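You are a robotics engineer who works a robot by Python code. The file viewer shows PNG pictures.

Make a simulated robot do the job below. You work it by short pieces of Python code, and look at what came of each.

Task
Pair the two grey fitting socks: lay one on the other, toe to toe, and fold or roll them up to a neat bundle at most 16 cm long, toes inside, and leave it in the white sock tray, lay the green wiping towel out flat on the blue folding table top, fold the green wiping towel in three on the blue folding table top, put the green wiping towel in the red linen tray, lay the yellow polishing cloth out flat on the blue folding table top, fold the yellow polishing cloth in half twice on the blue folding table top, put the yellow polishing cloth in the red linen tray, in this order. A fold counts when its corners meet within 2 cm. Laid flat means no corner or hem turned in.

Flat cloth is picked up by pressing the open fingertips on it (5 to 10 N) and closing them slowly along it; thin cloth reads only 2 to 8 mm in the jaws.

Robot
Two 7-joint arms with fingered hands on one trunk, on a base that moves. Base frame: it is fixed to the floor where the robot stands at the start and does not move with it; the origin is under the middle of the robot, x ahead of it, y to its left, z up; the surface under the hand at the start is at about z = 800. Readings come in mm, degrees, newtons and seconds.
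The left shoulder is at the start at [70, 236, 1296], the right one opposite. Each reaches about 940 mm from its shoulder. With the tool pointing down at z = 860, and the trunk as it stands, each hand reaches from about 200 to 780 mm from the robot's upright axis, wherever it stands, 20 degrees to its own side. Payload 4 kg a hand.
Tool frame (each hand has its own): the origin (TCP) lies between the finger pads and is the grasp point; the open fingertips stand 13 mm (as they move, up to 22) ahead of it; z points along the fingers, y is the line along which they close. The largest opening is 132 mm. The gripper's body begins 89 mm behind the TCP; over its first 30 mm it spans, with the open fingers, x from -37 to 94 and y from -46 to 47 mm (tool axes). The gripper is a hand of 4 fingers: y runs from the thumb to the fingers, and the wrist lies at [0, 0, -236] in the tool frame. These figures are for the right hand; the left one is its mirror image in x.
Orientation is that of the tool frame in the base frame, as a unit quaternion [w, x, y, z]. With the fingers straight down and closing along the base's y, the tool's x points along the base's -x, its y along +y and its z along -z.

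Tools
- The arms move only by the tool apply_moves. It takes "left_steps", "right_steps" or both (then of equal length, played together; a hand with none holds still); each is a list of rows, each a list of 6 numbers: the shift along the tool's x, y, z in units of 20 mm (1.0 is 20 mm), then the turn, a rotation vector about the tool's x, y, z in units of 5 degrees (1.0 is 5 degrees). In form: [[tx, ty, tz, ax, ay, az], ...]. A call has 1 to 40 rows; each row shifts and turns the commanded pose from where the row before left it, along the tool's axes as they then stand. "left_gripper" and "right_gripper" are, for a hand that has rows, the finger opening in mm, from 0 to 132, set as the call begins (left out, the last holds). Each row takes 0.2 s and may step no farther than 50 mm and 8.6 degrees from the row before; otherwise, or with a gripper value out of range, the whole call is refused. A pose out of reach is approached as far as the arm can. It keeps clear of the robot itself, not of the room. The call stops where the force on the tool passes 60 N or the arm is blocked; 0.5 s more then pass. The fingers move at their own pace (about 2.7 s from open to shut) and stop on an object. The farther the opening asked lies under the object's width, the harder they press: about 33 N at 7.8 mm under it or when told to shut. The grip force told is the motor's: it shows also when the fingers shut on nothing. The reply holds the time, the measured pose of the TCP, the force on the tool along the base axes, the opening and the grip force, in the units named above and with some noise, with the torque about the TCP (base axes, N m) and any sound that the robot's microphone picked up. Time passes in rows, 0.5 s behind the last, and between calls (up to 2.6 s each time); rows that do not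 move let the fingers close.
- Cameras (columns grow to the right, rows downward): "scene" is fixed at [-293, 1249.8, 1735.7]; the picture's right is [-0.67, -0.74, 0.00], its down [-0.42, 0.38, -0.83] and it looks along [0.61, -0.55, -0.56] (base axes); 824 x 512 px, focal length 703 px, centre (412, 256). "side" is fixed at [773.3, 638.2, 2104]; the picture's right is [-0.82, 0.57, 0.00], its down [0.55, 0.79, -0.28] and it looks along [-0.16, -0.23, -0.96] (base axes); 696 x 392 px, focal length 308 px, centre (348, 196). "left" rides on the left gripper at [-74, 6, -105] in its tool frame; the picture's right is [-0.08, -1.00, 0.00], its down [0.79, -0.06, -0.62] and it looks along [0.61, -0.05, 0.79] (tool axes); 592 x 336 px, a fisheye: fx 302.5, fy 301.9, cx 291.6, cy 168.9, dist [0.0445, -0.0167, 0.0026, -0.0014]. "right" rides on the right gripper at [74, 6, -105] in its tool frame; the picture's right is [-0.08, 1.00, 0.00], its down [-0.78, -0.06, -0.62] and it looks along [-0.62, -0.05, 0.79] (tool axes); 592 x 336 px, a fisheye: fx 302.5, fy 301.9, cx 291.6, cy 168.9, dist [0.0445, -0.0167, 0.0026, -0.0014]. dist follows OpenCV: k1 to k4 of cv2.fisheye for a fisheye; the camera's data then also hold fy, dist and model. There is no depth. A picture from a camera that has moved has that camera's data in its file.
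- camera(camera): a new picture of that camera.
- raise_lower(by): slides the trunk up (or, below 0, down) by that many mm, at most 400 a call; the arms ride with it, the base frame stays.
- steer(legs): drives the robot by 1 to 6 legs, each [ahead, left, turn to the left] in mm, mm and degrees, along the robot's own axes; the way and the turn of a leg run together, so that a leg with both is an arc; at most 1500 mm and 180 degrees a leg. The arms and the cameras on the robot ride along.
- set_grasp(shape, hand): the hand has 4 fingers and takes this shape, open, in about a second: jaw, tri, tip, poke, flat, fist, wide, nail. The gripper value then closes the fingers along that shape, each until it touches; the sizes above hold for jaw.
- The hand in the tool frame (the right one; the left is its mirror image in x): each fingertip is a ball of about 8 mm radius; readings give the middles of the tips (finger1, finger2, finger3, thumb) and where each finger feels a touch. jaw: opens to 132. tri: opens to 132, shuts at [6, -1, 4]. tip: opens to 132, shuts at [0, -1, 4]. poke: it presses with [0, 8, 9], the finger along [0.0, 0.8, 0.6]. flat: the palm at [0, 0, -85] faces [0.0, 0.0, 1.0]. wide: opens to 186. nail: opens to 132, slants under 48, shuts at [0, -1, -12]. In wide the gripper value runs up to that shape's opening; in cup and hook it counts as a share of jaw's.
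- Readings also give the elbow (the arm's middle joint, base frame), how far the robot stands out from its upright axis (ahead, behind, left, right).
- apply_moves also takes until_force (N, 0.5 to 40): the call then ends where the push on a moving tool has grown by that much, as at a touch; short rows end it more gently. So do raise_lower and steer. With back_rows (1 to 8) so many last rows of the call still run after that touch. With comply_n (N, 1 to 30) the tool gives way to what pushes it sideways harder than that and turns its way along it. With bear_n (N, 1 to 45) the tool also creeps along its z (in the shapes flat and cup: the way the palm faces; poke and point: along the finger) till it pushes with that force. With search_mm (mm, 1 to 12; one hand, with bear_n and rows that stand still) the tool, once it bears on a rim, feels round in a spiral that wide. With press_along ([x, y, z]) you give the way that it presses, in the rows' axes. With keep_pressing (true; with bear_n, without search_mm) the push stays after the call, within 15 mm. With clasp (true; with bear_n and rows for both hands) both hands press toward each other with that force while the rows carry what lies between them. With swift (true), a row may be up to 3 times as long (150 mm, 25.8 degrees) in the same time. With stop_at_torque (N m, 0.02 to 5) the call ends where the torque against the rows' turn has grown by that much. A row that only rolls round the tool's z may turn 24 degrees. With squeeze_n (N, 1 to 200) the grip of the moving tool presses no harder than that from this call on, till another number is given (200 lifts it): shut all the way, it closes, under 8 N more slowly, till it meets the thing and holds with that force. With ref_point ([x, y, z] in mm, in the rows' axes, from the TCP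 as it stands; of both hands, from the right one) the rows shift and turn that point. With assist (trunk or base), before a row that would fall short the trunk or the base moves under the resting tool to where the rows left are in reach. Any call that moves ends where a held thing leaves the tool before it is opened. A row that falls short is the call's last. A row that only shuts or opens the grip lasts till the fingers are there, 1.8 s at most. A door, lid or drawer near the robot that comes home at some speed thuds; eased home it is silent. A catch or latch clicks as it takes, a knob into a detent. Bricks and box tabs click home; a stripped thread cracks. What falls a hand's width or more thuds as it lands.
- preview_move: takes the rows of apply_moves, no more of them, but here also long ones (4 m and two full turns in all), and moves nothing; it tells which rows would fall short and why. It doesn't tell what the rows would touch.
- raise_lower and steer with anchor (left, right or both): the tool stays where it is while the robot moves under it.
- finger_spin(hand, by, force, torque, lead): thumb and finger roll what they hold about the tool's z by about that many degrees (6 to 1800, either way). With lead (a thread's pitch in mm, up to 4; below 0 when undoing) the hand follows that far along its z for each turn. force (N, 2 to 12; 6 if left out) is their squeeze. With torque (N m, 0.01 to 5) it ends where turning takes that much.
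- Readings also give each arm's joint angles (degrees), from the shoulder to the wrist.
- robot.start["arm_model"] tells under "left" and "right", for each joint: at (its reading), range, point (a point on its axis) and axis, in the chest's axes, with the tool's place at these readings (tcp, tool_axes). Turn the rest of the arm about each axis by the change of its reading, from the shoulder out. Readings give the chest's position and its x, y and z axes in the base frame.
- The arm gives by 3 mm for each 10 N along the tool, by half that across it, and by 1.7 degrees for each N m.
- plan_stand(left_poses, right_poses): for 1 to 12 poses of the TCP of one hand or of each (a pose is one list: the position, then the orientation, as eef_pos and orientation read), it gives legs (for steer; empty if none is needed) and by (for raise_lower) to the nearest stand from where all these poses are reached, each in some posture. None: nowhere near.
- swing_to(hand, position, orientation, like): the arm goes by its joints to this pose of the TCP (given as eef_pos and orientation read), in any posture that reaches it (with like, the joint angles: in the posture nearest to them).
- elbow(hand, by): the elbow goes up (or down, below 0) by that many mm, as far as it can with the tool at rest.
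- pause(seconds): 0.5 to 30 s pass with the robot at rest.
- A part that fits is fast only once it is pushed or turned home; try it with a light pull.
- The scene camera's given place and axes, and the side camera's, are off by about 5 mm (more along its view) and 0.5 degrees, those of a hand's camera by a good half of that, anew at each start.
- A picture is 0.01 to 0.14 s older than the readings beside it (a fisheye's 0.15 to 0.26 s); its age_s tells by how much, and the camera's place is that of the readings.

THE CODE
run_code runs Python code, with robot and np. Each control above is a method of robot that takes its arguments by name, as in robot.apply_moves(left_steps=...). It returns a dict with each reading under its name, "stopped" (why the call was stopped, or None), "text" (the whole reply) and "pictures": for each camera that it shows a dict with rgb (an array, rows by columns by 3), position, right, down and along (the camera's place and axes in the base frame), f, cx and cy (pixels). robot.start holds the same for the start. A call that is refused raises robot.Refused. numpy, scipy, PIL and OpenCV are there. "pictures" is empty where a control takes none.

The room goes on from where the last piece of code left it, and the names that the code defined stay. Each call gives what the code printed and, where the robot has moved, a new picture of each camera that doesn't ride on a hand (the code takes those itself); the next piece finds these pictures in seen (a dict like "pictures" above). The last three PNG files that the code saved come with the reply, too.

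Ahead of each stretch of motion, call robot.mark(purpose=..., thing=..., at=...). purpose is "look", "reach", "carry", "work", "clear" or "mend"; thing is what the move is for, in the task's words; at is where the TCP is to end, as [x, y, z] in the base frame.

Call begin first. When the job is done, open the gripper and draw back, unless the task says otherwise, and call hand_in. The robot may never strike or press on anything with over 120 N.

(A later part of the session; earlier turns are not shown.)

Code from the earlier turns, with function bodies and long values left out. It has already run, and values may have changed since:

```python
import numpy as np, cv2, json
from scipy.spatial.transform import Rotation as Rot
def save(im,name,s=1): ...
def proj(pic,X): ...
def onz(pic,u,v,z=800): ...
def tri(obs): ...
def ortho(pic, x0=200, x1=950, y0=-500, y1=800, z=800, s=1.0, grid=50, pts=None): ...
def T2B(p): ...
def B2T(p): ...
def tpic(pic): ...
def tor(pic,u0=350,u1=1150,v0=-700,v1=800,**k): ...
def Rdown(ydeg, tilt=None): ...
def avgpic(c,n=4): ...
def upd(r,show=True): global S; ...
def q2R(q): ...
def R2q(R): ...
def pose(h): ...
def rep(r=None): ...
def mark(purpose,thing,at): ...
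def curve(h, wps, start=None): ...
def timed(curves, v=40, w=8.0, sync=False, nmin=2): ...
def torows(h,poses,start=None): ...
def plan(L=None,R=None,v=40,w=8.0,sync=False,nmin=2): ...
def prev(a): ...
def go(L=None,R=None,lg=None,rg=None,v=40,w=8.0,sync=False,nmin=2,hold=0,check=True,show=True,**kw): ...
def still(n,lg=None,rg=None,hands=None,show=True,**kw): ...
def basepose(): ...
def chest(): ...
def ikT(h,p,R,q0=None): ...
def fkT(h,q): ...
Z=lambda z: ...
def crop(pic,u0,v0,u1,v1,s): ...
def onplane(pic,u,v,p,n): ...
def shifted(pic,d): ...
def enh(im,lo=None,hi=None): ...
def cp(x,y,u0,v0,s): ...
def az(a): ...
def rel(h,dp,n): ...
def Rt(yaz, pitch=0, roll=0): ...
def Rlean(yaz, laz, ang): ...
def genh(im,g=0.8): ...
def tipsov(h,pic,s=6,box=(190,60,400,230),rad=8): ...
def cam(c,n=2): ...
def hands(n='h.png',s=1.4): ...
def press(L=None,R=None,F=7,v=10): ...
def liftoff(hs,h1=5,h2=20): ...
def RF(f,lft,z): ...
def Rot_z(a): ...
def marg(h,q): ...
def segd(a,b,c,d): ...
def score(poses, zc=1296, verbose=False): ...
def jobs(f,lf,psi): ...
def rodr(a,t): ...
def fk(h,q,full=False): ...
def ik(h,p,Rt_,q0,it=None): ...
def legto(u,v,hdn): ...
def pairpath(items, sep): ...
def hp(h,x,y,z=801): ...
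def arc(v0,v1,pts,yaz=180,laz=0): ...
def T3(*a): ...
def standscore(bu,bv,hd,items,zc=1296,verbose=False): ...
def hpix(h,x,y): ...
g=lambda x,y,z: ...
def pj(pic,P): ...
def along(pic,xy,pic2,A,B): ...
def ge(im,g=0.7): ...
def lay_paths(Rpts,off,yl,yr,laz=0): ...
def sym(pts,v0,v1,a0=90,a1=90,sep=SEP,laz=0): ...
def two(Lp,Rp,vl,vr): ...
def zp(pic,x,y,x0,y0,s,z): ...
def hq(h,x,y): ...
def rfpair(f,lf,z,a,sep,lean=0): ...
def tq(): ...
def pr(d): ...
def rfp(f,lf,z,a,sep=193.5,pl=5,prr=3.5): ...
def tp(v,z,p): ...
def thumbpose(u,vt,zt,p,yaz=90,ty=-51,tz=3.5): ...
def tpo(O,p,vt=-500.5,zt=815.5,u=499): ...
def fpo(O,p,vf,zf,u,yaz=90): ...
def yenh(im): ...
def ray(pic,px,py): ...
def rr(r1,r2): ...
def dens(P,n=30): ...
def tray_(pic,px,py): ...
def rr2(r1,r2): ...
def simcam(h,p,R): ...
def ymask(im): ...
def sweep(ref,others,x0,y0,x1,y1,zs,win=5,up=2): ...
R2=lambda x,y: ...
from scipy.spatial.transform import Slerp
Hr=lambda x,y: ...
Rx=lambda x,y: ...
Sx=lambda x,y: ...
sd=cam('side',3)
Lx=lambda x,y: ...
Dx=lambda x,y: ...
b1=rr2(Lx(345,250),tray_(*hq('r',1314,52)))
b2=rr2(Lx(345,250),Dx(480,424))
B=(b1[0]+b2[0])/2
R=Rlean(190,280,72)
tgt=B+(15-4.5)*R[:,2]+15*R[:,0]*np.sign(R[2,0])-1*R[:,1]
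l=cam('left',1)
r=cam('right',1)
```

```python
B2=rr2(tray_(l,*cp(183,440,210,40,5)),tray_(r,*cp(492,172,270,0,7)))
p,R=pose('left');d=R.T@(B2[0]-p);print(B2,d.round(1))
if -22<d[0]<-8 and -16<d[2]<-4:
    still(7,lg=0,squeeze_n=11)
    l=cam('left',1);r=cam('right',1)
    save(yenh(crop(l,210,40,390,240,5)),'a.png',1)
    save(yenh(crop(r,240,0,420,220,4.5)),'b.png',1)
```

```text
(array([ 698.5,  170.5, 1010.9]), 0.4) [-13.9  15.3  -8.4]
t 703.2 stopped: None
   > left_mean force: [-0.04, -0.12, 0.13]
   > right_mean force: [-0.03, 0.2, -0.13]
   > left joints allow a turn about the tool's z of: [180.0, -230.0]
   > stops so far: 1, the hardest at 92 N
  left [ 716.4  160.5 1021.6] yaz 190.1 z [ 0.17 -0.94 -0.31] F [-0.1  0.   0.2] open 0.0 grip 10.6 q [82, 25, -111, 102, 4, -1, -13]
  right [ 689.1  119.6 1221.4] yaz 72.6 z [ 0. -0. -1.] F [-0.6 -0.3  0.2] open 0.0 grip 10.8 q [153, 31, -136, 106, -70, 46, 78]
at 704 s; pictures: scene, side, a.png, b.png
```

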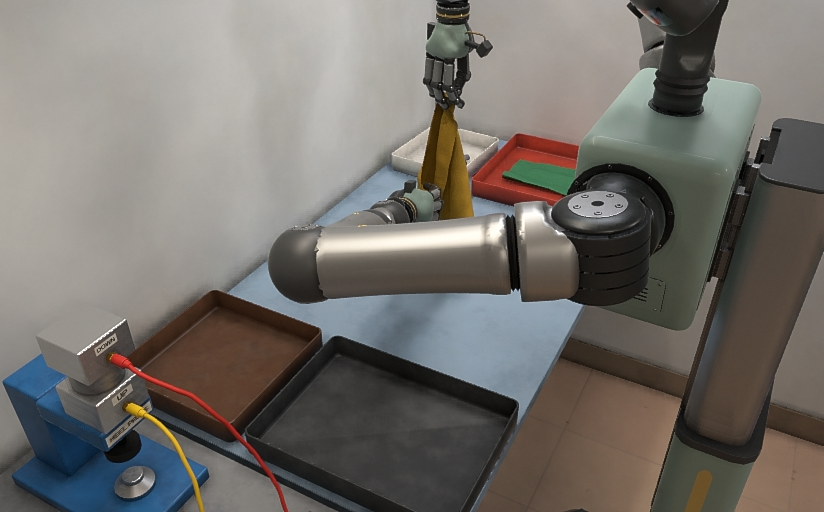

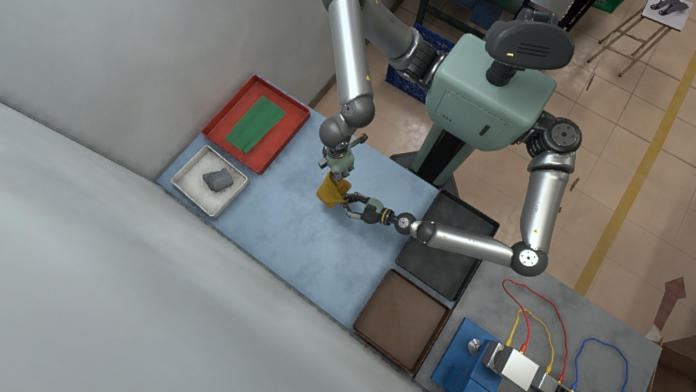

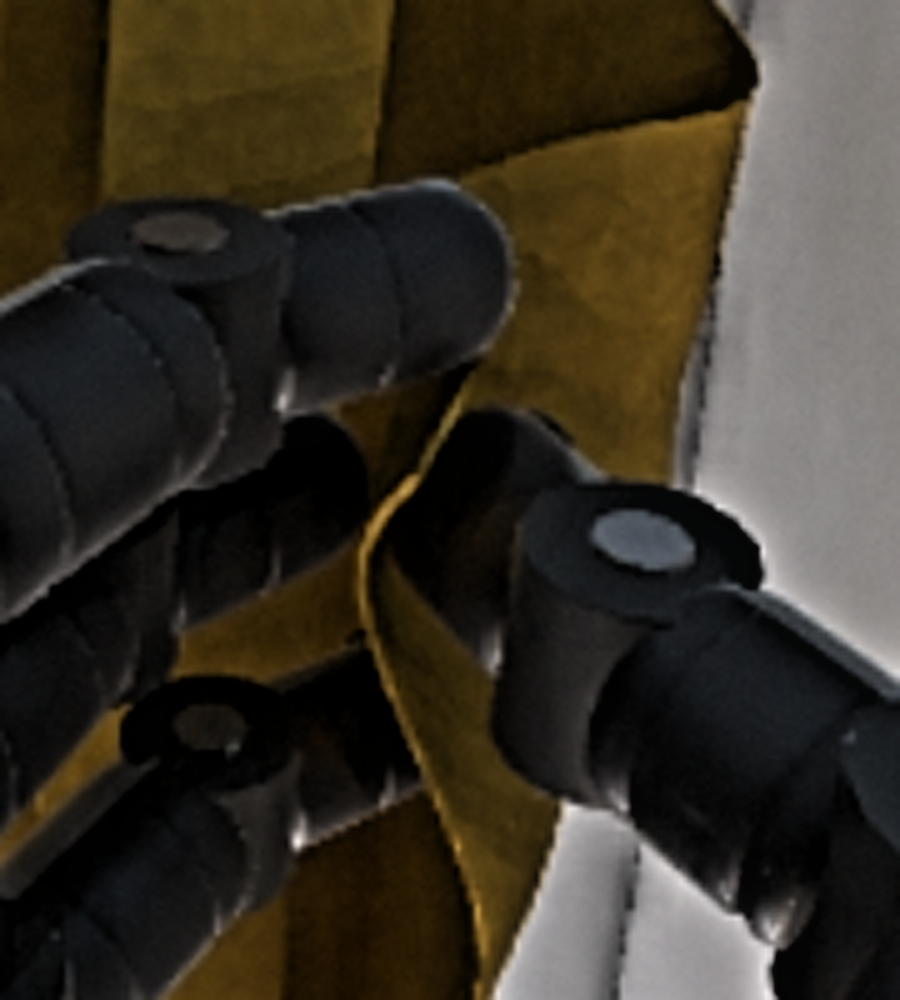

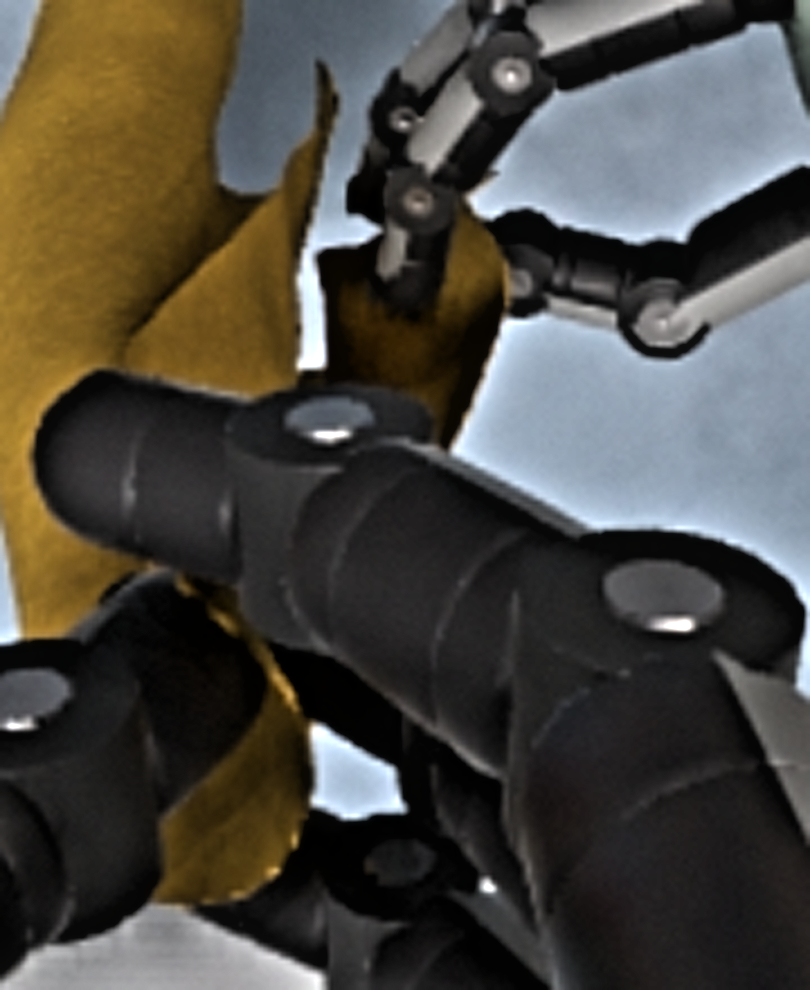

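```python
pL,RL=pose('left');pR,RR=pose('right')
d0=pL-pR;n0=np.linalg.norm(d0);e0=d0/n0;e1=np.array([0,1,0.]);om=np.arccos(e0@e1)
Rend=np.array([562,98,1125.]);Lw=[];Rw=[]
sl=Slerp([0,1],Rot.from_matrix([RL,Rlean(180,180,10)]))
for s in [0.2,0.4,0.6,0.8,1.0]:
    P=pR+(Rend-pR)*np.array([s**1.3,s,s**3]);e=(np.sin((1-s)*om)*e0+np.sin(s*om)*e1)/np.sin(om)
    Rw.append((P,Rlean(73+107*s,180,10*s)));Lw.append((P+e*(n0+(228-n0)*s),sl(s).as_matrix()))
    print(Lw[-1][0].round(),Rw[-1][0].round())
mark('carry','yellow polishing cloth',[562,212,1125])
go(L=Lw,R=Rw,v=22,w=6.5,sync=True)
```

```text
[ 699.  211. 1035.] [ 673.  115. 1221.]
[ 672.  257. 1059.] [ 650.  111. 1215.]
[ 639.  294. 1087.] [ 624.  107. 1201.]
[ 602.  318. 1112.] [ 594.  102. 1172.]
[ 562.  326. 1125.] [ 562.   98. 1125.]
t 708.8 stopped: None
   > left joints allow a turn about the tool's z of: [210.0, -160.0]
   > right joints allow a turn about the tool's z of: [190.0, -150.0]
   > stops so far: 1, the hardest at 92 N
  left [ 564.6  327.7 1124.6] yaz 180.2 z [-0.17 -0.   -0.99] F [-0.7  0.1 -0.3] open 0.0 grip 11.4 q [132, 9, -108, 113, -58, 43, 20]
  right [ 562.5   95.9 1126.1] yaz 180.0 z [-0.17  0.   -0.99] F [-0.3 -0.5 -0.8] open 0.0 grip 11.3 q [150, 46, -134, 131, -72, 40, -18]
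at 709 s; pictures: scene, side
```

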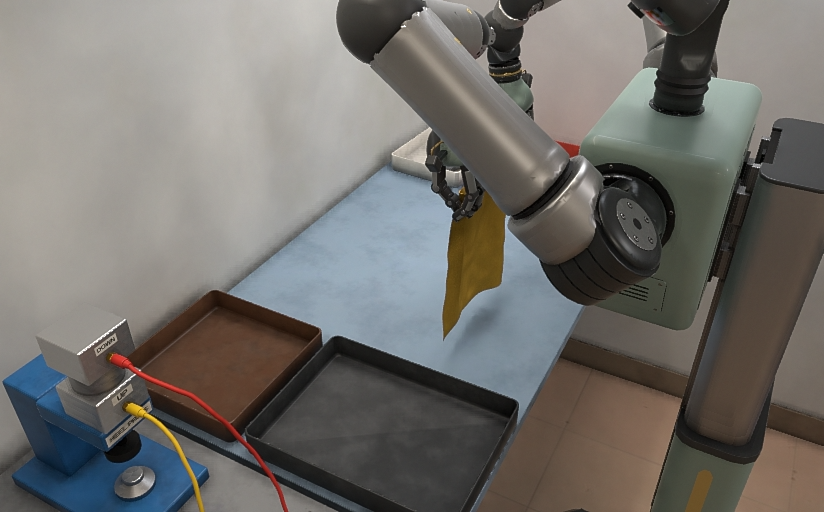

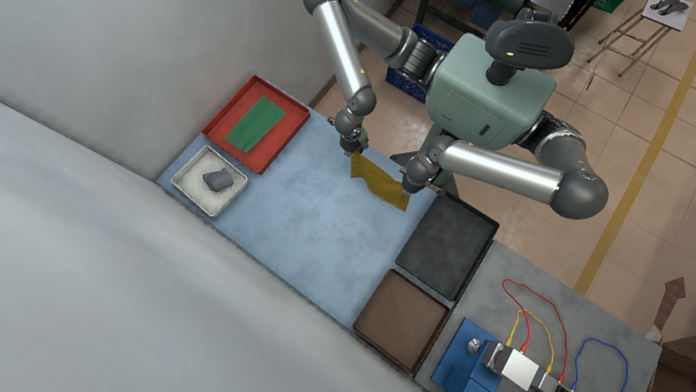

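```python
sc=cam('scene',2);sd=cam('side',3);l,r=hands('h.png')
save(yenh(crop(sc,420,180,530,365,5.5)),'a.png',1)
save(yenh(crop(sd,335,130,445,225,10)),'b.png',1)
```

```text
at 710 s; pictures: h.png, a.png, b.png
```

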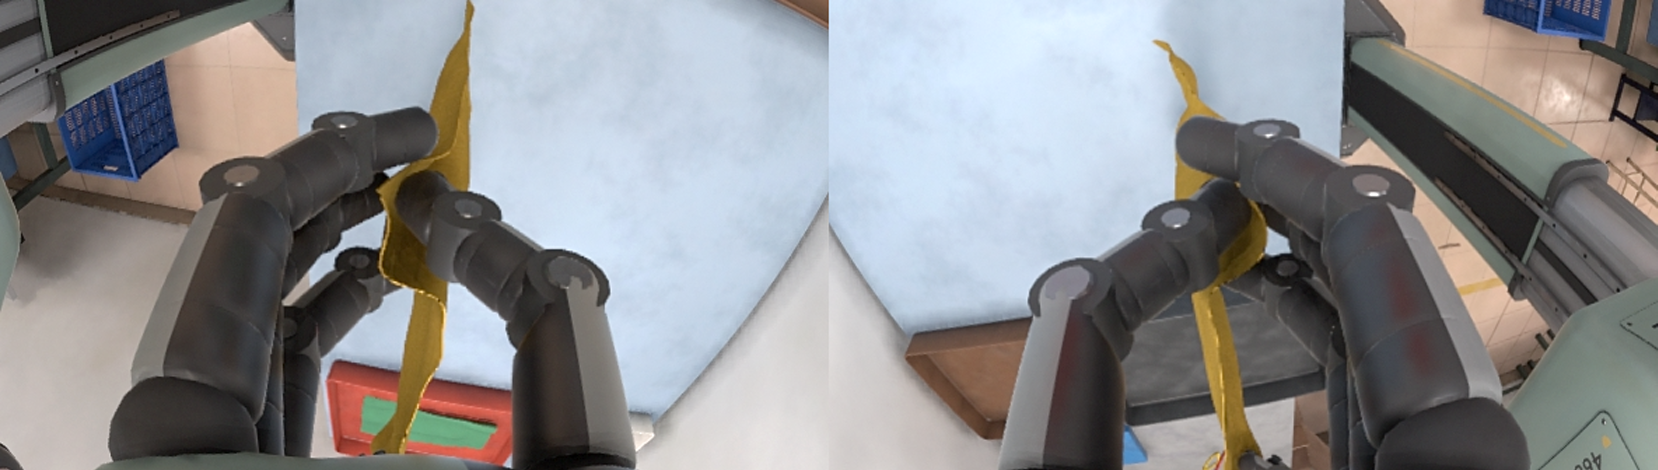

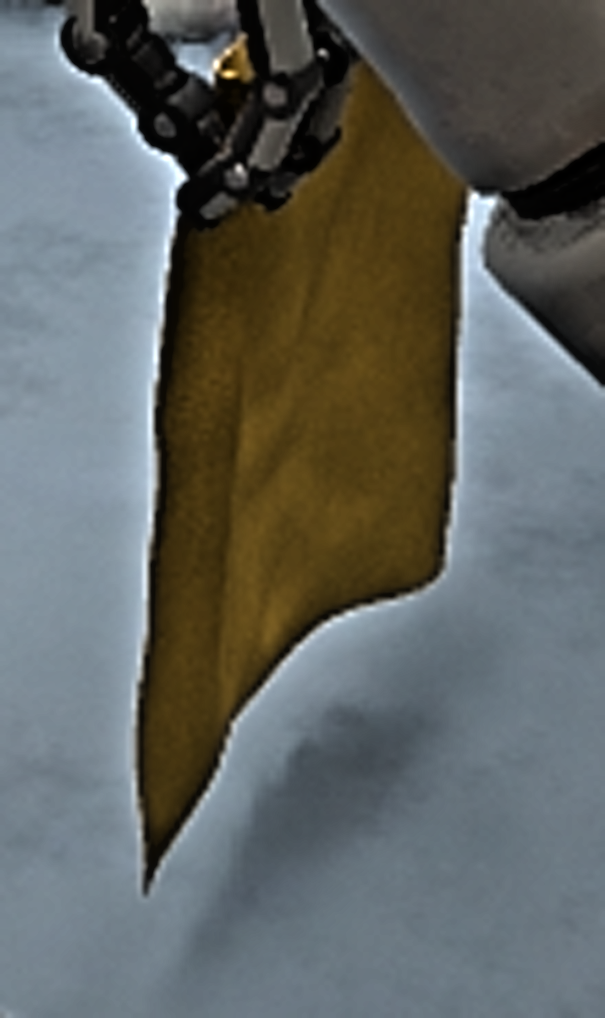

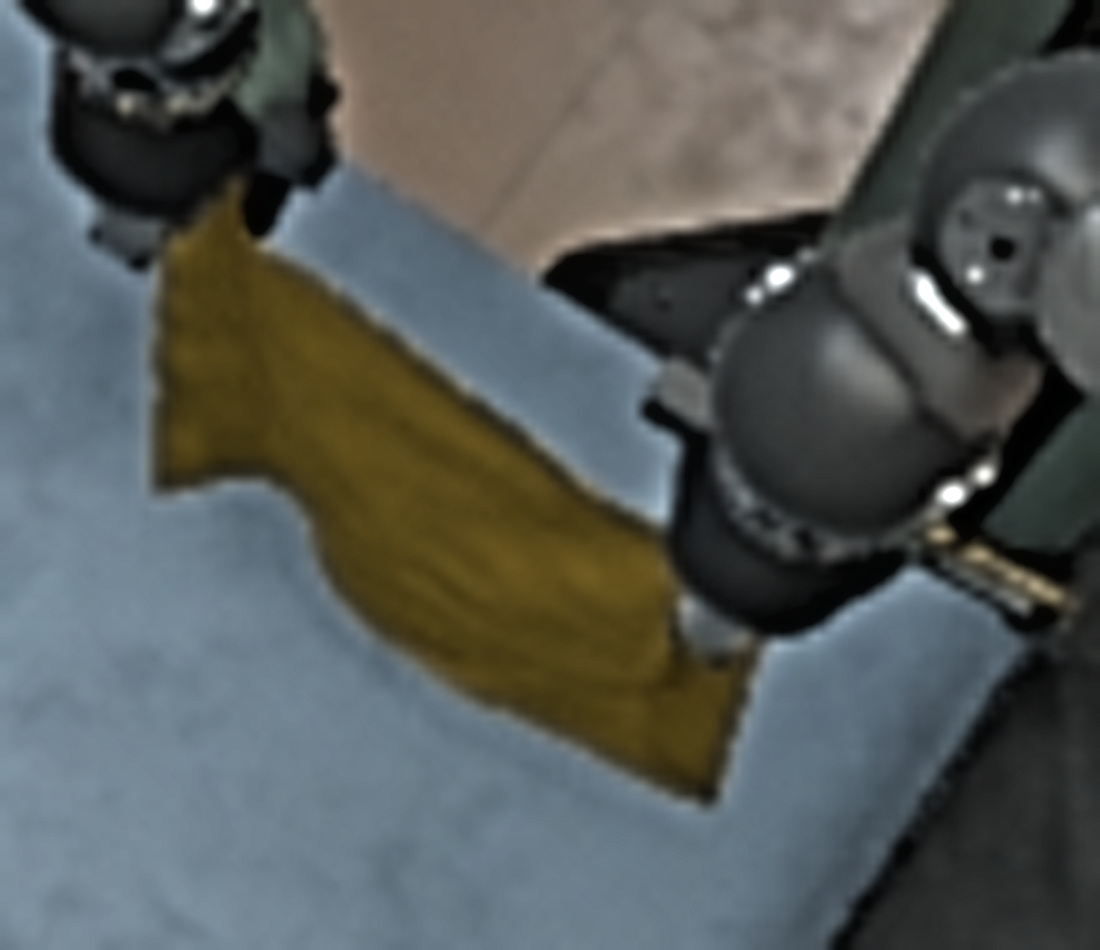

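```python
Sx=lambda x,y:tray_(sc,*cp(x,y,420,180,5.5));Dx=lambda x,y:tray_(sd,*cp(x,y,335,130,10))
print('C',rr2(Sx(145,893),Dx(712,803)),rr2(Sx(145,893),tray_(*hq('l',470,1))))
print('D',rr2(Dx(158,490),tray_(*hq('r',1153,42))))
print('mid',rr2(Sx(440,578),Dx(270,480)))
W=[(565,1085,10),(615,1060,12),(715,960,14),(790,885,16),(838,836,18),(852,824,18)]
Lw=[((u,327,z),Rlean(180,180,a)) for u,z,a in W];Rw=[((u,96,z),Rlean(180,180,a)) for u,z,a in W]
print(prev(plan(L=Lw,R=Rw,v=18,sync=True)))
```

```text
C (array([565.6, 365.4, 851.9]), 0.8) (array([567.8, 360.3, 847.1]), 0.6)
D (array([587.2,  96.2, 850.1]), 1.0)
mid (array([550.9, 131. , 837.7]), 0.6)
left hand would fall short: row 21, 22, 23, 24, 25, 26 (row 21: joint 3 at its end (1 is at the shoulder); short by 12.0 mm and 0.0 degrees; the last pose is in reach with the trunk moved by -150.0 mm; with assist the robot looks for a place from which the rows are in reach)
right hand would fall short: row 24, 25, 26 (row 24: joint 3 at its end (1 is at the shoulder); short by 20.0 mm and 1.0 degrees; another posture of the arm reaches the last pose; with assist the robot looks for a place from which the rows are in reach)
left fingertips at the last pose, as now bent (base frame): [[679.0, 617.0, 821.0], [675.0, 591.0, 821.0], [699.0, 575.0, 820.0], [692.0, 597.0, 818.0]]
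right fingertips at the last pose, as now bent (base frame): [[779.0, 363.0, 820.0], [755.0, 378.0, 819.0], [759.0, 404.0, 821.0], [768.0, 383.0, 821.0]]
False
at 710 s; pictures: scene, side
```

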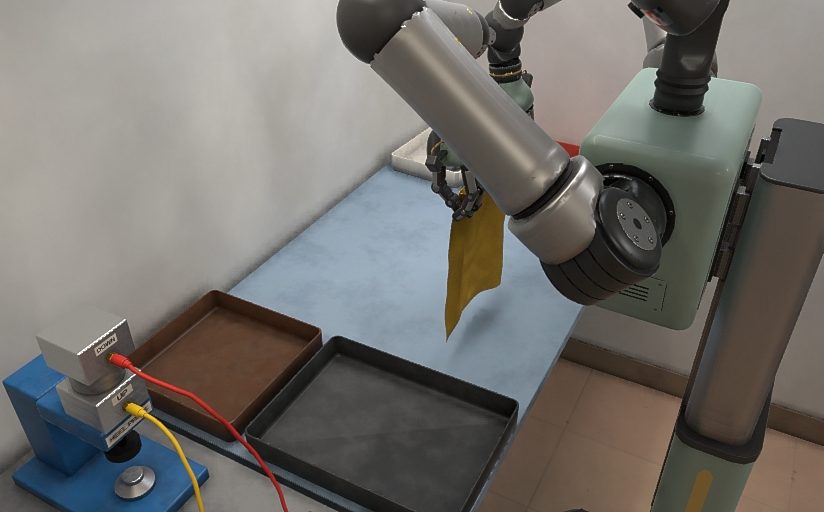

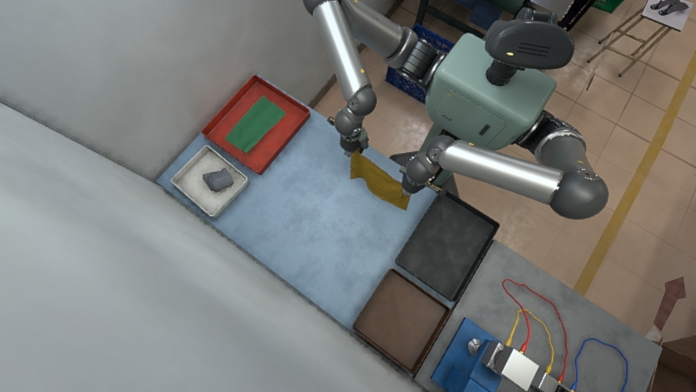

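```python
def lay2(W,vl,vr): return [((u,vl,z),Rlean(180,0,a)) for u,z,a in W],[((u,vr,z),Rlean(180,0,a)) for u,z,a in W]
W0=[(860,1105,14)]
W=[(848,1080,15),(797,1053,18),(700,956,27),(625,881,35),(577,833,38),(571,828,38)]
La,Ra=lay2(W0,327,96);Lb,Rb=lay2(W,327,96)
Lc,Rc=lay2([(540,836,38),(535,900,25)],327,96)
ok=prev(plan(L=La+Lb+Lc,R=Ra+Rb+Rc,v=25,sync=True));print(ok)
if ok:
    mark('carry','yellow polishing cloth',[571,212,828])
    go(L=La,R=Ra,v=24,hold=4,show=False)
    go(L=Lb,R=Rb,v=17,sync=True)
    sc=cam('scene',2);sd=cam('side',3);l,r=hands('h.png')
    save(np.hstack([tor(sc,480,900,20,440,s=2),tor(sd,480,900,20,440,s=2)]),'a.png',1)
```

```text
left hand would fall short: row 30, 31 (row 30: joint 2, 5 at its end (1 is at the shoulder); short by 21.0 mm and 0.0 degrees; another posture of the arm reaches the last pose; with assist the robot looks for a place from which the rows are in reach)
right hand would fall short: row 32, 33, 34 (row 32: joint 4 at its end (1 is at the shoulder); short by 11.0 mm and 3.0 degrees; the last pose is in reach with the trunk moved by 50.0 mm; with assist the robot looks for a place from which the rows are in reach)
left fingertips at the last pose, as now bent (base frame): [[382.0, 511.0, 897.0], [382.0, 487.0, 888.0], [402.0, 469.0, 899.0], [396.0, 491.0, 898.0]]
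right fingertips at the last pose, as now bent (base frame): [[483.0, 253.0, 900.0], [464.0, 271.0, 887.0], [464.0, 295.0, 898.0], [473.0, 274.0, 898.0]]
False
at 710 s; pictures: scene, side
```

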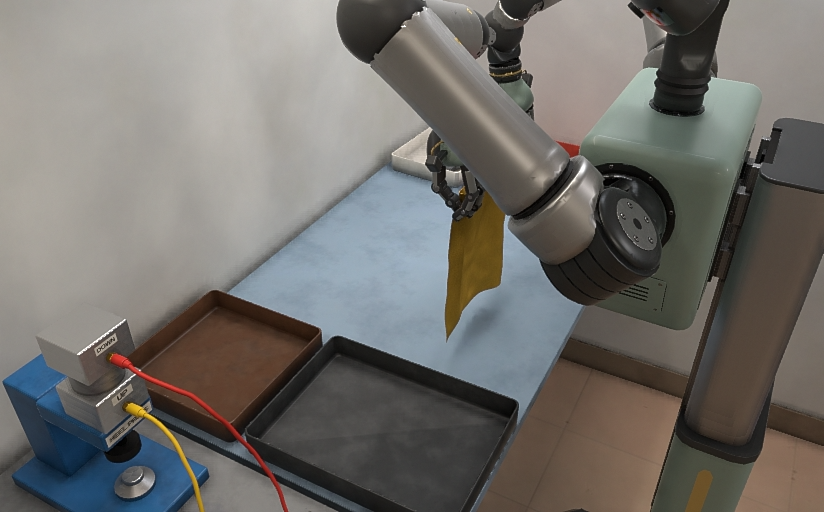

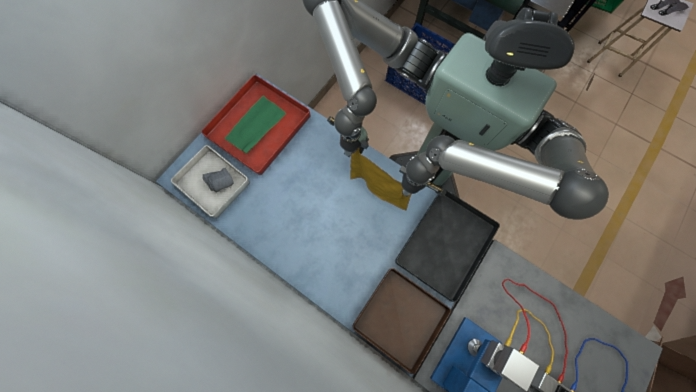

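```python
best=None
for du,ln in [(25,32),(35,32),(45,32),(45,28),(60,30)]:
    W0=[(860+du,1105,20)]
    W=[(848+du,1080,20),(797+du,1053,22),(700+du,956,26),(625+du,881,ln-1),(577+du,833,ln),(570+du,826,ln)]
    La,Ra=lay2(W0,327,96);Lb,Rb=lay2(W,327,96)
    Lc,Rc=lay2([(542+du,833,ln),(540+du,890,18)],327,96)
    if prev(plan(L=La+Lb+Lc,R=Ra+Rb+Rc,v=25,sync=True)): best=(du,ln);break
print(best)
if best:
    mark('carry','yellow polishing cloth',[570+du,212,826])
    go(L=La,R=Ra,v=24,hold=4,show=False)
    go(L=Lb,R=Rb,v=17,sync=True)
    sc=cam('scene',2);sd=cam('side',3);l,r=hands('h.png')
    save(np.hstack([tor(sc,500,920,20,440,s=2),tor(sd,500,920,20,440,s=2)]),'a.png',1)
```

```text
(25, 32)
t 720.5 stopped: None
   > left joints allow a turn about the tool's z of: [220.0, -130.0]
   > right joints allow a turn about the tool's z of: [240.0, -120.0]
   > stops so far: 1, the hardest at 92 N
  left [594.3 324.6 827. ] yaz 179.9 z [ 0.53 -0.   -0.85] F [ 0.6 -0.7 -0.2] open 0.0 grip 11.7 q [91, -16, -129, 113, -75, -39, 45]
  right [592.2  96.2 828. ] yaz 179.9 z [ 0.52  0.   -0.85] F [-0.1  0.7  1. ] open 0.0 grip 10.8 q [74, 68, -125, 135, -18, -60, -62]
at 722 s; pictures: scene, side, h.png, a.png
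```

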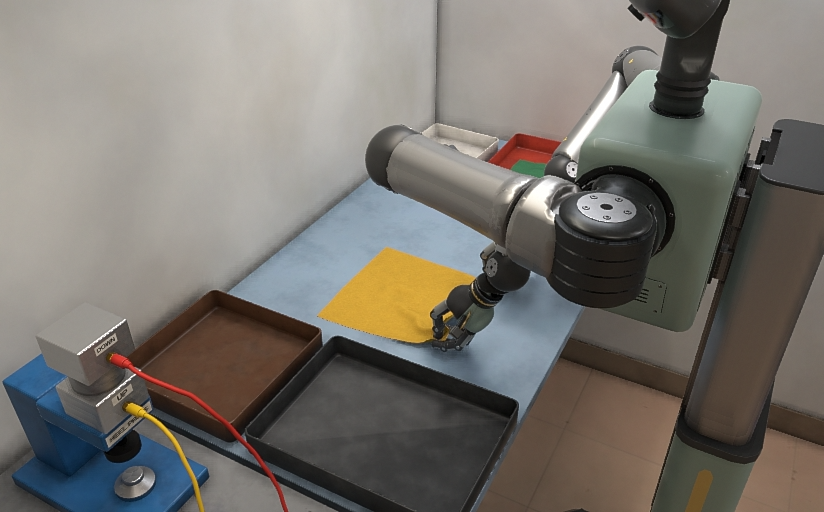

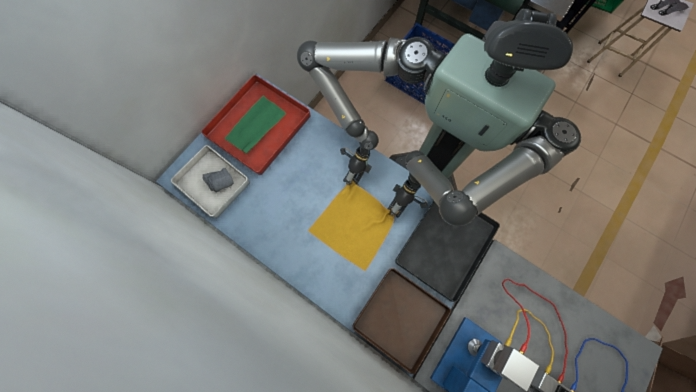

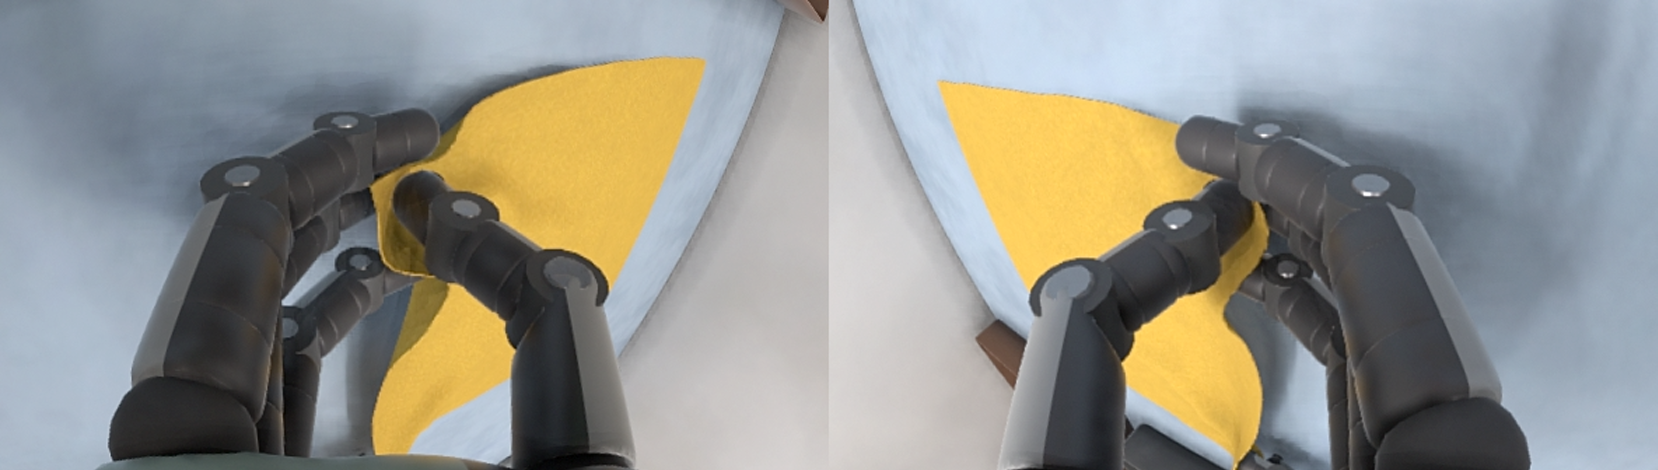

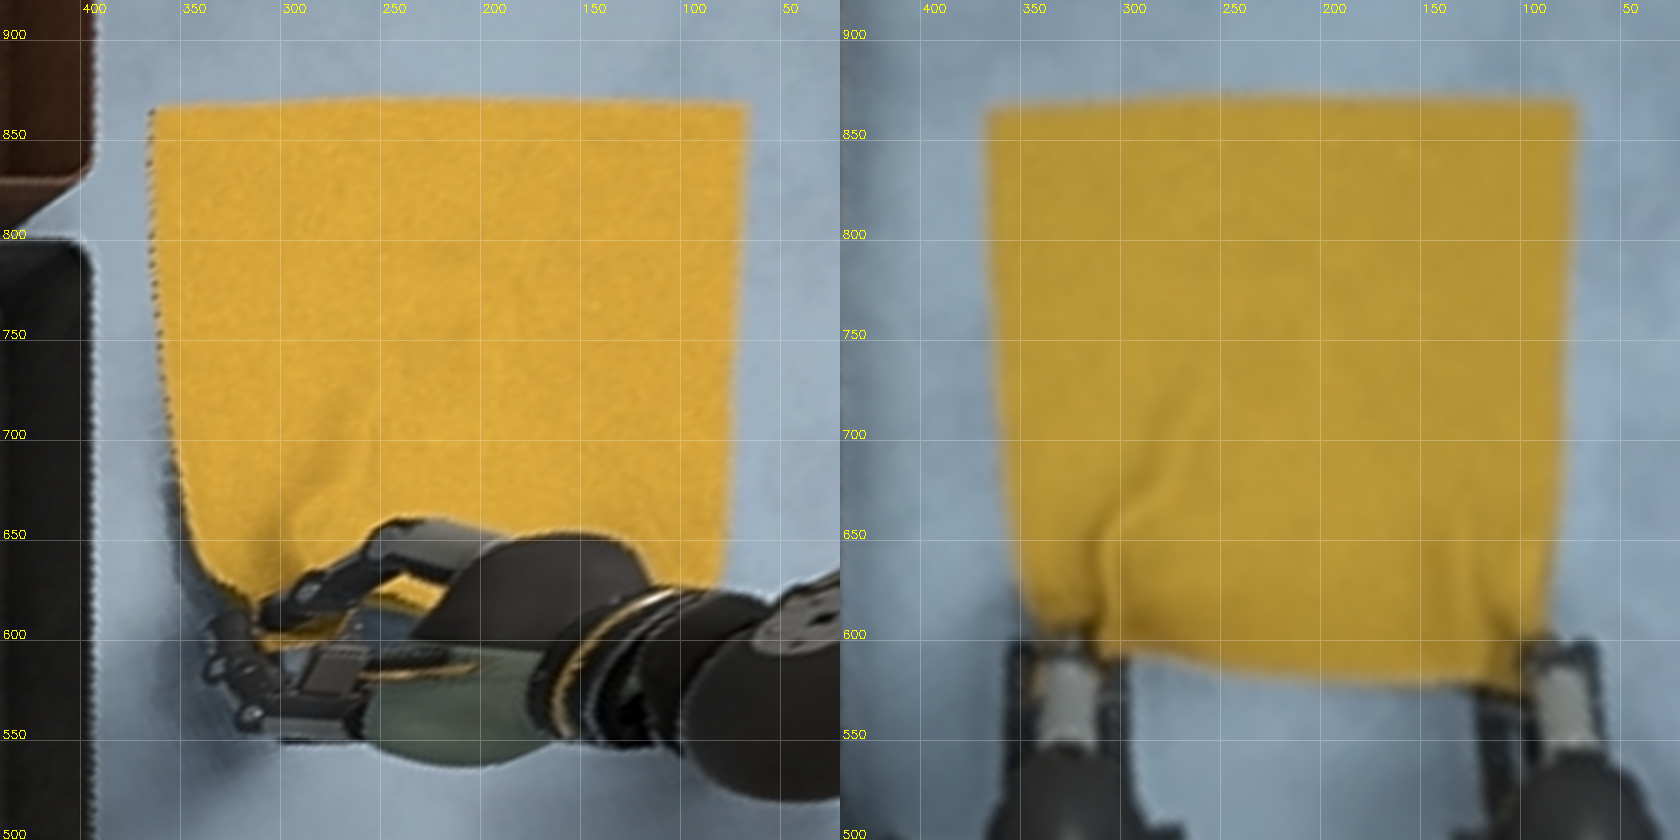

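```python
Rl=Rlean(180,0,32)
go(L=[((587,341,825),Rl)],R=[((588,84,825),Rl)],v=7,show=False)
mark('clear','yellow polishing cloth',[562,212,900])
still(5,lg=22,rg=22,show=False)
Lc=[((566,352,829),Rl),((556,358,845),Rlean(180,0,28)),((575,362,915),Rlean(180,0,12))]
Rc=[((566,73,829),Rl),((556,67,845),Rlean(180,0,28)),((575,63,915),Rlean(180,0,12))]
go(L=Lc,R=Rc,v=16,sync=True)
sc=cam('scene',2);sd=cam('side',3);l,r=hands('h.png')
save(np.hstack([tor(sc,500,920,20,440,s=2),tor(sd,500,920,20,440,s=2)]),'a.png',1)
```

```text
t 731.4 stopped: None
   > left joints allow a turn about the tool's z of: [210.0, -140.0]
   > right joints allow a turn about the tool's z of: [190.0, -140.0]
   > stops so far: 1, the hardest at 92 N
  left [574.7 366.4 915.8] yaz 180.2 z [ 0.21  0.01 -0.98] F [0.2 0.2 0.1] open 22.7 grip 0.1 q [104, 4, -117, 125, -67, -14, 30]
  right [576.7  59.  914.8] yaz 179.7 z [ 0.21 -0.01 -0.98] F [ 0.5 -0.8  0.6] open 22.2 grip 0.1 q [92, 69, -109, 139, -73, -24, -24]
at 731 s; pictures: scene, side, h.png, a.png
```

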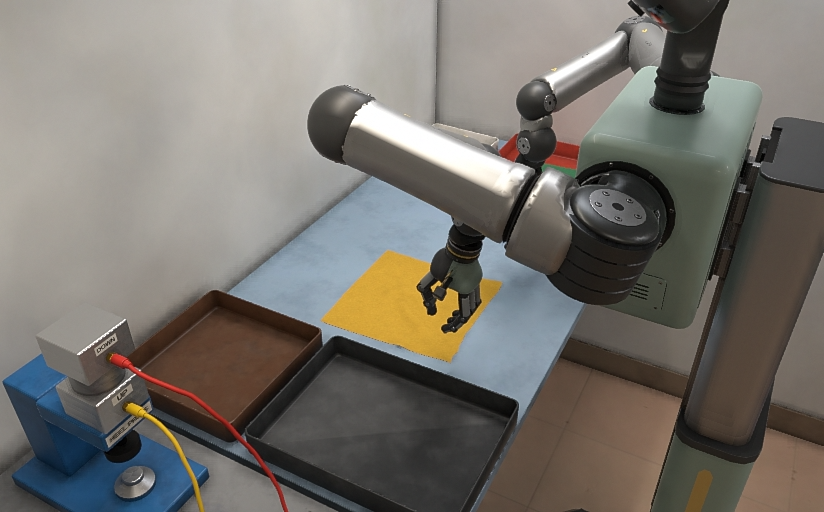

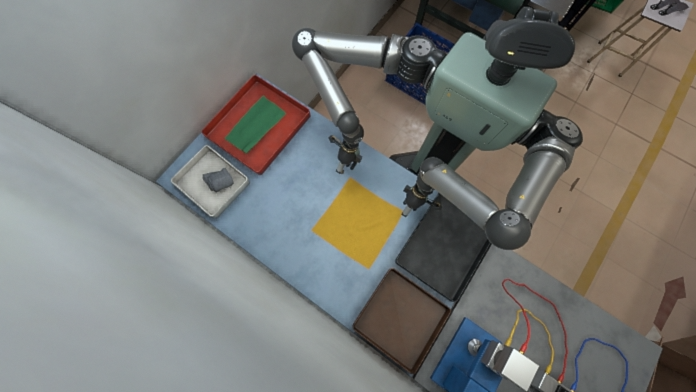

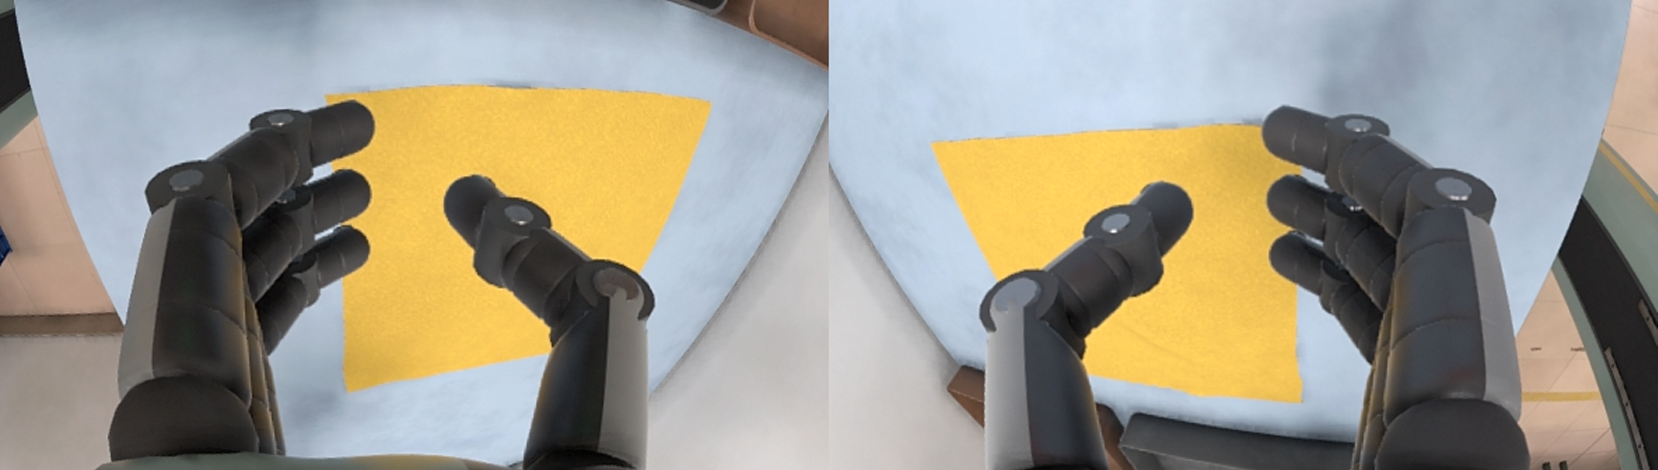

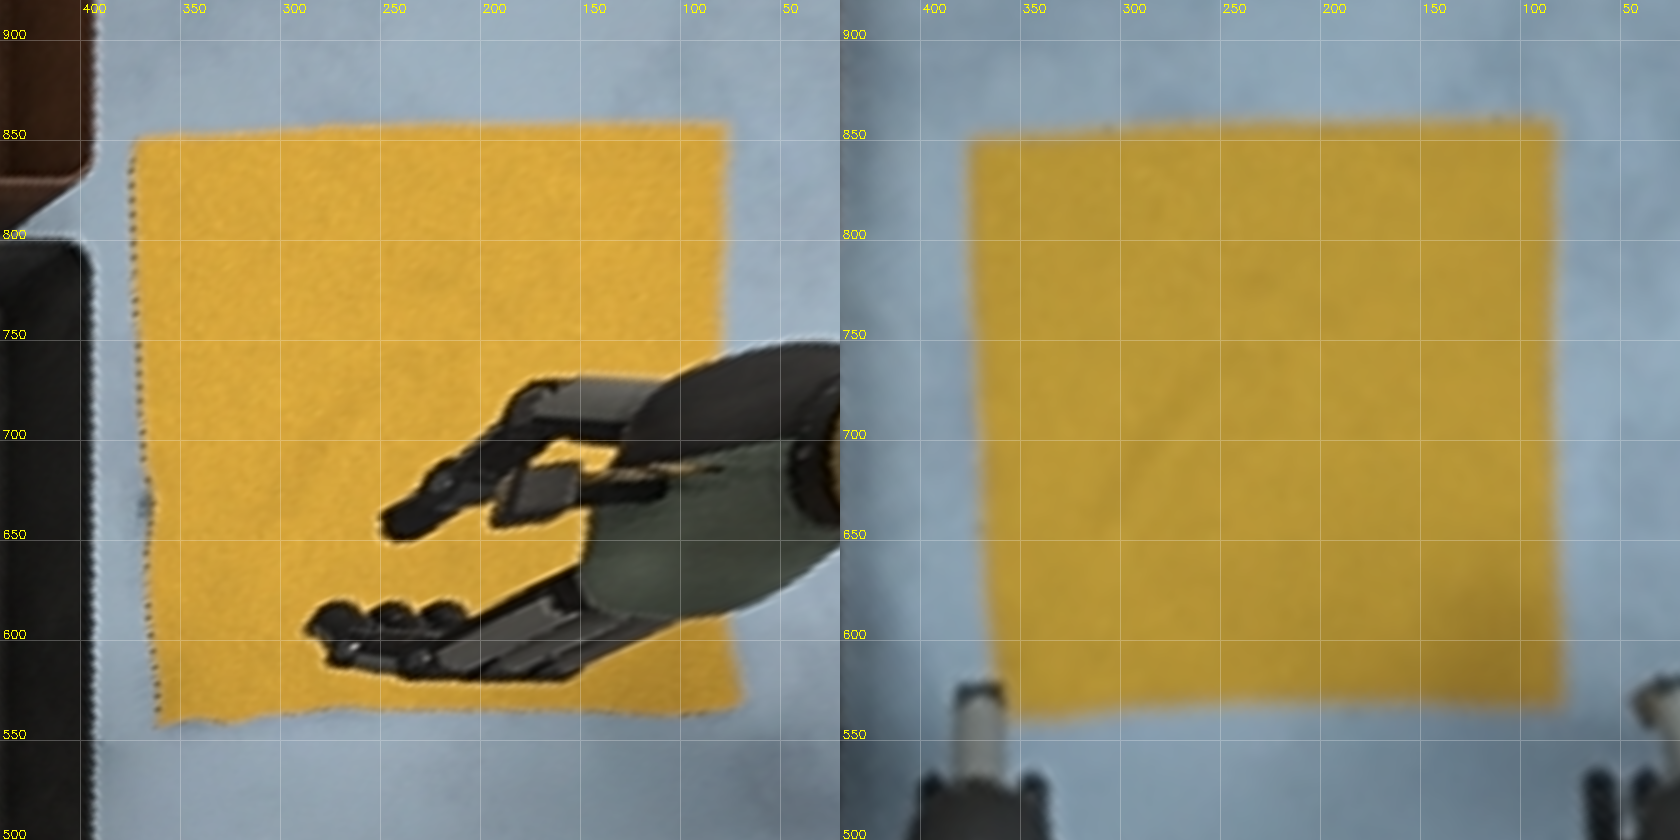

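```python
sc=cam('scene',3);sd=cam('side',6);l=cam('left',3);r=cam('right',3)
def yedge(pic,u0,u1,v0,v1,s=2,z=801.5):
    im=tor(pic,u0,u1,v0,v1,s=s,z=z,grid=0).astype(np.float32)
    return (im[...,0]-im[...,2])/(im[...,0]+im[...,2]+1)
def cross(f,th=0.18):
    m=f>th;i=np.where(m)[0]
    return (i[0],i[-1]) if len(i) else (np.nan,np.nan)
for nm,pic in [('sd',sd),('sc',sc),('l',l),('r',r)]:
    E=yedge(pic,500,920,20,440)
    print(nm,[(v,tuple(920-np.array(cross(E[:,int((440-v)*2)]))/2)) for v in (350,225,102)],[(u,tuple(440-np.array(cross(E[int((920-u)*2)]))/2)) for u in (708,)])
def pairR(a,yaz,roll,pitchL=0,pitchR=0):
    # a: azimuth of right->left; hands roll so that the wrists stand apart
    f=lambda laz,p:Rot.from_rotvec(np.cross([0,0,-1.],az(laz))*np.radians(roll)).as_matrix()@Rt(yaz,p)
    return f(a+180,pitchL),f(a,pitchR)
import io,contextlib
def quiet(f):
    with contextlib.redirect_stdout(io.StringIO()): return f()
for a in [0,180,90]:
    for sep,roll in [(120,0),(120,2),(120,4),(120,6),(120,8)]:
        RL,RR=pairR(a,a+90,roll);c=np.array([672,225,817.])
        RL0,RR0=pairR((a+90)/2,(a+90)/2+90,roll)
        L=[(c+Z(80)+110*az((a+90)/2),RL0),(c+Z(40)+sep/2*az(a),RL),(c+sep/2*az(a),RL)];R=[(c+Z(80)-110*az((a+90)/2),RR0),(c+Z(40)-sep/2*az(a),RR),(c-sep/2*az(a),RR)]
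        print(a,sep,roll,quiet(lambda:prev(plan(L=L,R=R,v=30,sync=True))))
```

```text
sd [(350, (np.float64(852.0), np.float64(562.5))), (225, (np.float64(858.5), np.float64(570.0))), (102, (np.float64(860.0), np.float64(567.5)))] [(708, (np.float64(370.0), np.float64(85.0)))]
sc [(350, (np.float64(852.0), np.float64(559.5))), (225, (np.float64(857.0), np.float64(564.5))), (102, (np.float64(857.5), np.float64(562.5)))] [(708, (np.float64(370.5), np.float64(20.5)))]
l [(350, (np.float64(848.0), np.float64(581.5))), (225, (np.float64(851.0), np.float64(565.0))), (102, (np.float64(788.0), np.float64(563.0)))] [(708, (np.float64(370.5), np.float64(90.0)))]
r [(350, (np.float64(805.0), np.float64(562.0))), (225, (np.float64(864.5), np.float64(500.5))), (102, (np.float64(865.5), np.float64(576.0)))] [(708, (np.float64(376.0), np.float64(85.0)))]
0 120 0 False
0 120 2 False
0 120 4 False
0 120 6 False
0 120 8 False
180 120 0 True
180 120 2 True
180 120 4 True
180 120 6 True
180 120 8 True
90 120 0 True
90 120 2 True
90 120 4 True
90 120 6 True
90 120 8 True
at 731 s; pictures: scene, side
```

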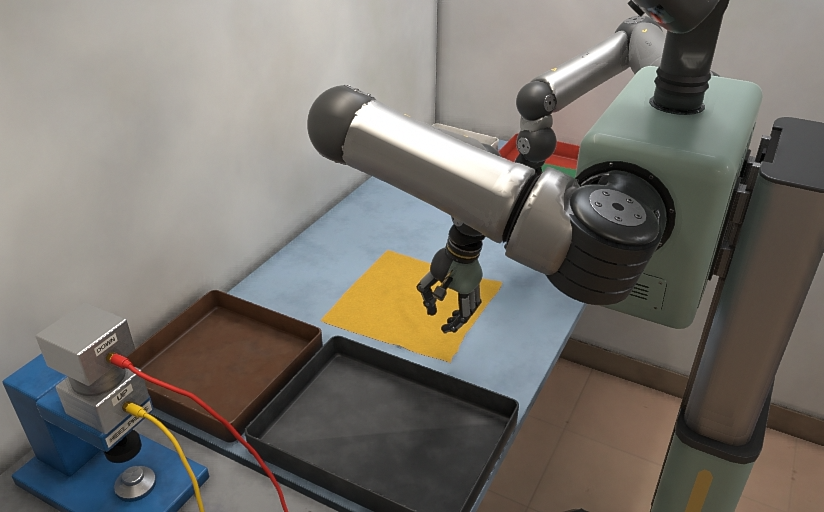

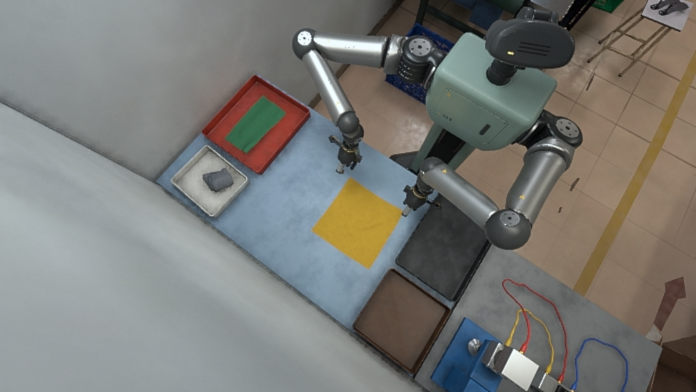

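```python
for a in [180,90]:
    for sep,roll in [(60,0),(80,0),(100,0),(110,0)]:
        RL,RR=pairR(a,a+90,roll);c=np.array([672,225,817.])
        RL0,RR0=pairR((a+90)/2,(a+90)/2+90,roll)
        L=[(c+Z(80)+110*az((a+90)/2),RL0),(c+Z(40)+sep/2*az(a),RL),(c+sep/2*az(a),RL)];R=[(c+Z(80)-110*az((a+90)/2),RR0),(c+Z(40)-sep/2*az(a),RR),(c-sep/2*az(a),RR)]
        print(a,sep,roll,prev(plan(L=L,R=R,v=30,sync=True)))
a=0;sep=120;RL,RR=pairR(a,a+90,4);RL0,RR0=pairR(45,135,4)
L=[(c+Z(80)+110*az(45),RL0),(c+Z(40)+sep/2*az(a),RL),(c+sep/2*az(a),RL)];R=[(c+Z(80)-110*az(45),RR0),(c+Z(40)-sep/2*az(a),RR),(c-sep/2*az(a),RR)]
prev(plan(L=L,R=R,v=30,sync=True))
```

```text
left hand would fall short: row 12, 13 (row 12: the arm would meet the other arm; short by 6.0 mm and 2.0 degrees; another posture of the arm reaches the last pose; with assist the robot looks for a place from which the rows are in reach)
right hand would fall short: row 13 (row 13: the arm would meet the other arm; short by 10.0 mm and 4.0 degrees; another posture of the arm reaches the last pose; with assist the robot looks for a place from which the rows are in reach)
left fingertips at the last pose, as now bent (base frame): [[513.0, 404.0, 812.0], [534.0, 412.0, 813.0], [556.0, 420.0, 813.0], [521.0, 450.0, 814.0]]
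right fingertips at the last pose, as now bent (base frame): [[609.0, 443.0, 812.0], [588.0, 435.0, 812.0], [566.0, 427.0, 812.0], [574.0, 472.0, 813.0]]
180 60 0 False
180 80 0 True
180 100 0 True
180 110 0 True
left hand would fall short: row 8 (row 8: the arm would meet the other arm; short by 10.0 mm and 0.0 degrees; another posture of the arm reaches the last pose; with assist the robot looks for a place from which the rows are in reach)
right hand would fall short: row 8 (row 8: the arm would meet the other arm; short by 10.0 mm and 0.0 degrees; another posture of the arm reaches the last pose; with assist the robot looks for a place from which the rows are in reach)
left fingertips at the last pose, as now bent (base frame): [[520.0, 484.0, 811.0], [528.0, 462.0, 813.0], [536.0, 440.0, 813.0], [565.0, 476.0, 814.0]]
right fingertips at the last pose, as now bent (base frame): [[553.0, 386.0, 812.0], [545.0, 407.0, 812.0], [538.0, 429.0, 812.0], [583.0, 421.0, 813.0]]
90 60 0 False
90 80 0 True
90 100 0 True
90 110 0 True
left hand would fall short: row 14 (row 14: the arm would meet the other arm; short by 5.0 mm and 4.0 degrees; another posture of the arm reaches the last pose; with assist the robot looks for a place from which the rows are in reach)
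left fingertips at the last pose, as now bent (base frame): [[627.0, 486.0, 810.0], [606.0, 479.0, 813.0], [584.0, 471.0, 814.0], [619.0, 441.0, 814.0]]
right fingertips at the last pose, as now bent (base frame): [[469.0, 431.0, 811.0], [490.0, 439.0, 812.0], [512.0, 447.0, 814.0], [504.0, 402.0, 813.0]]
at 731 s; pictures: scene, side
```

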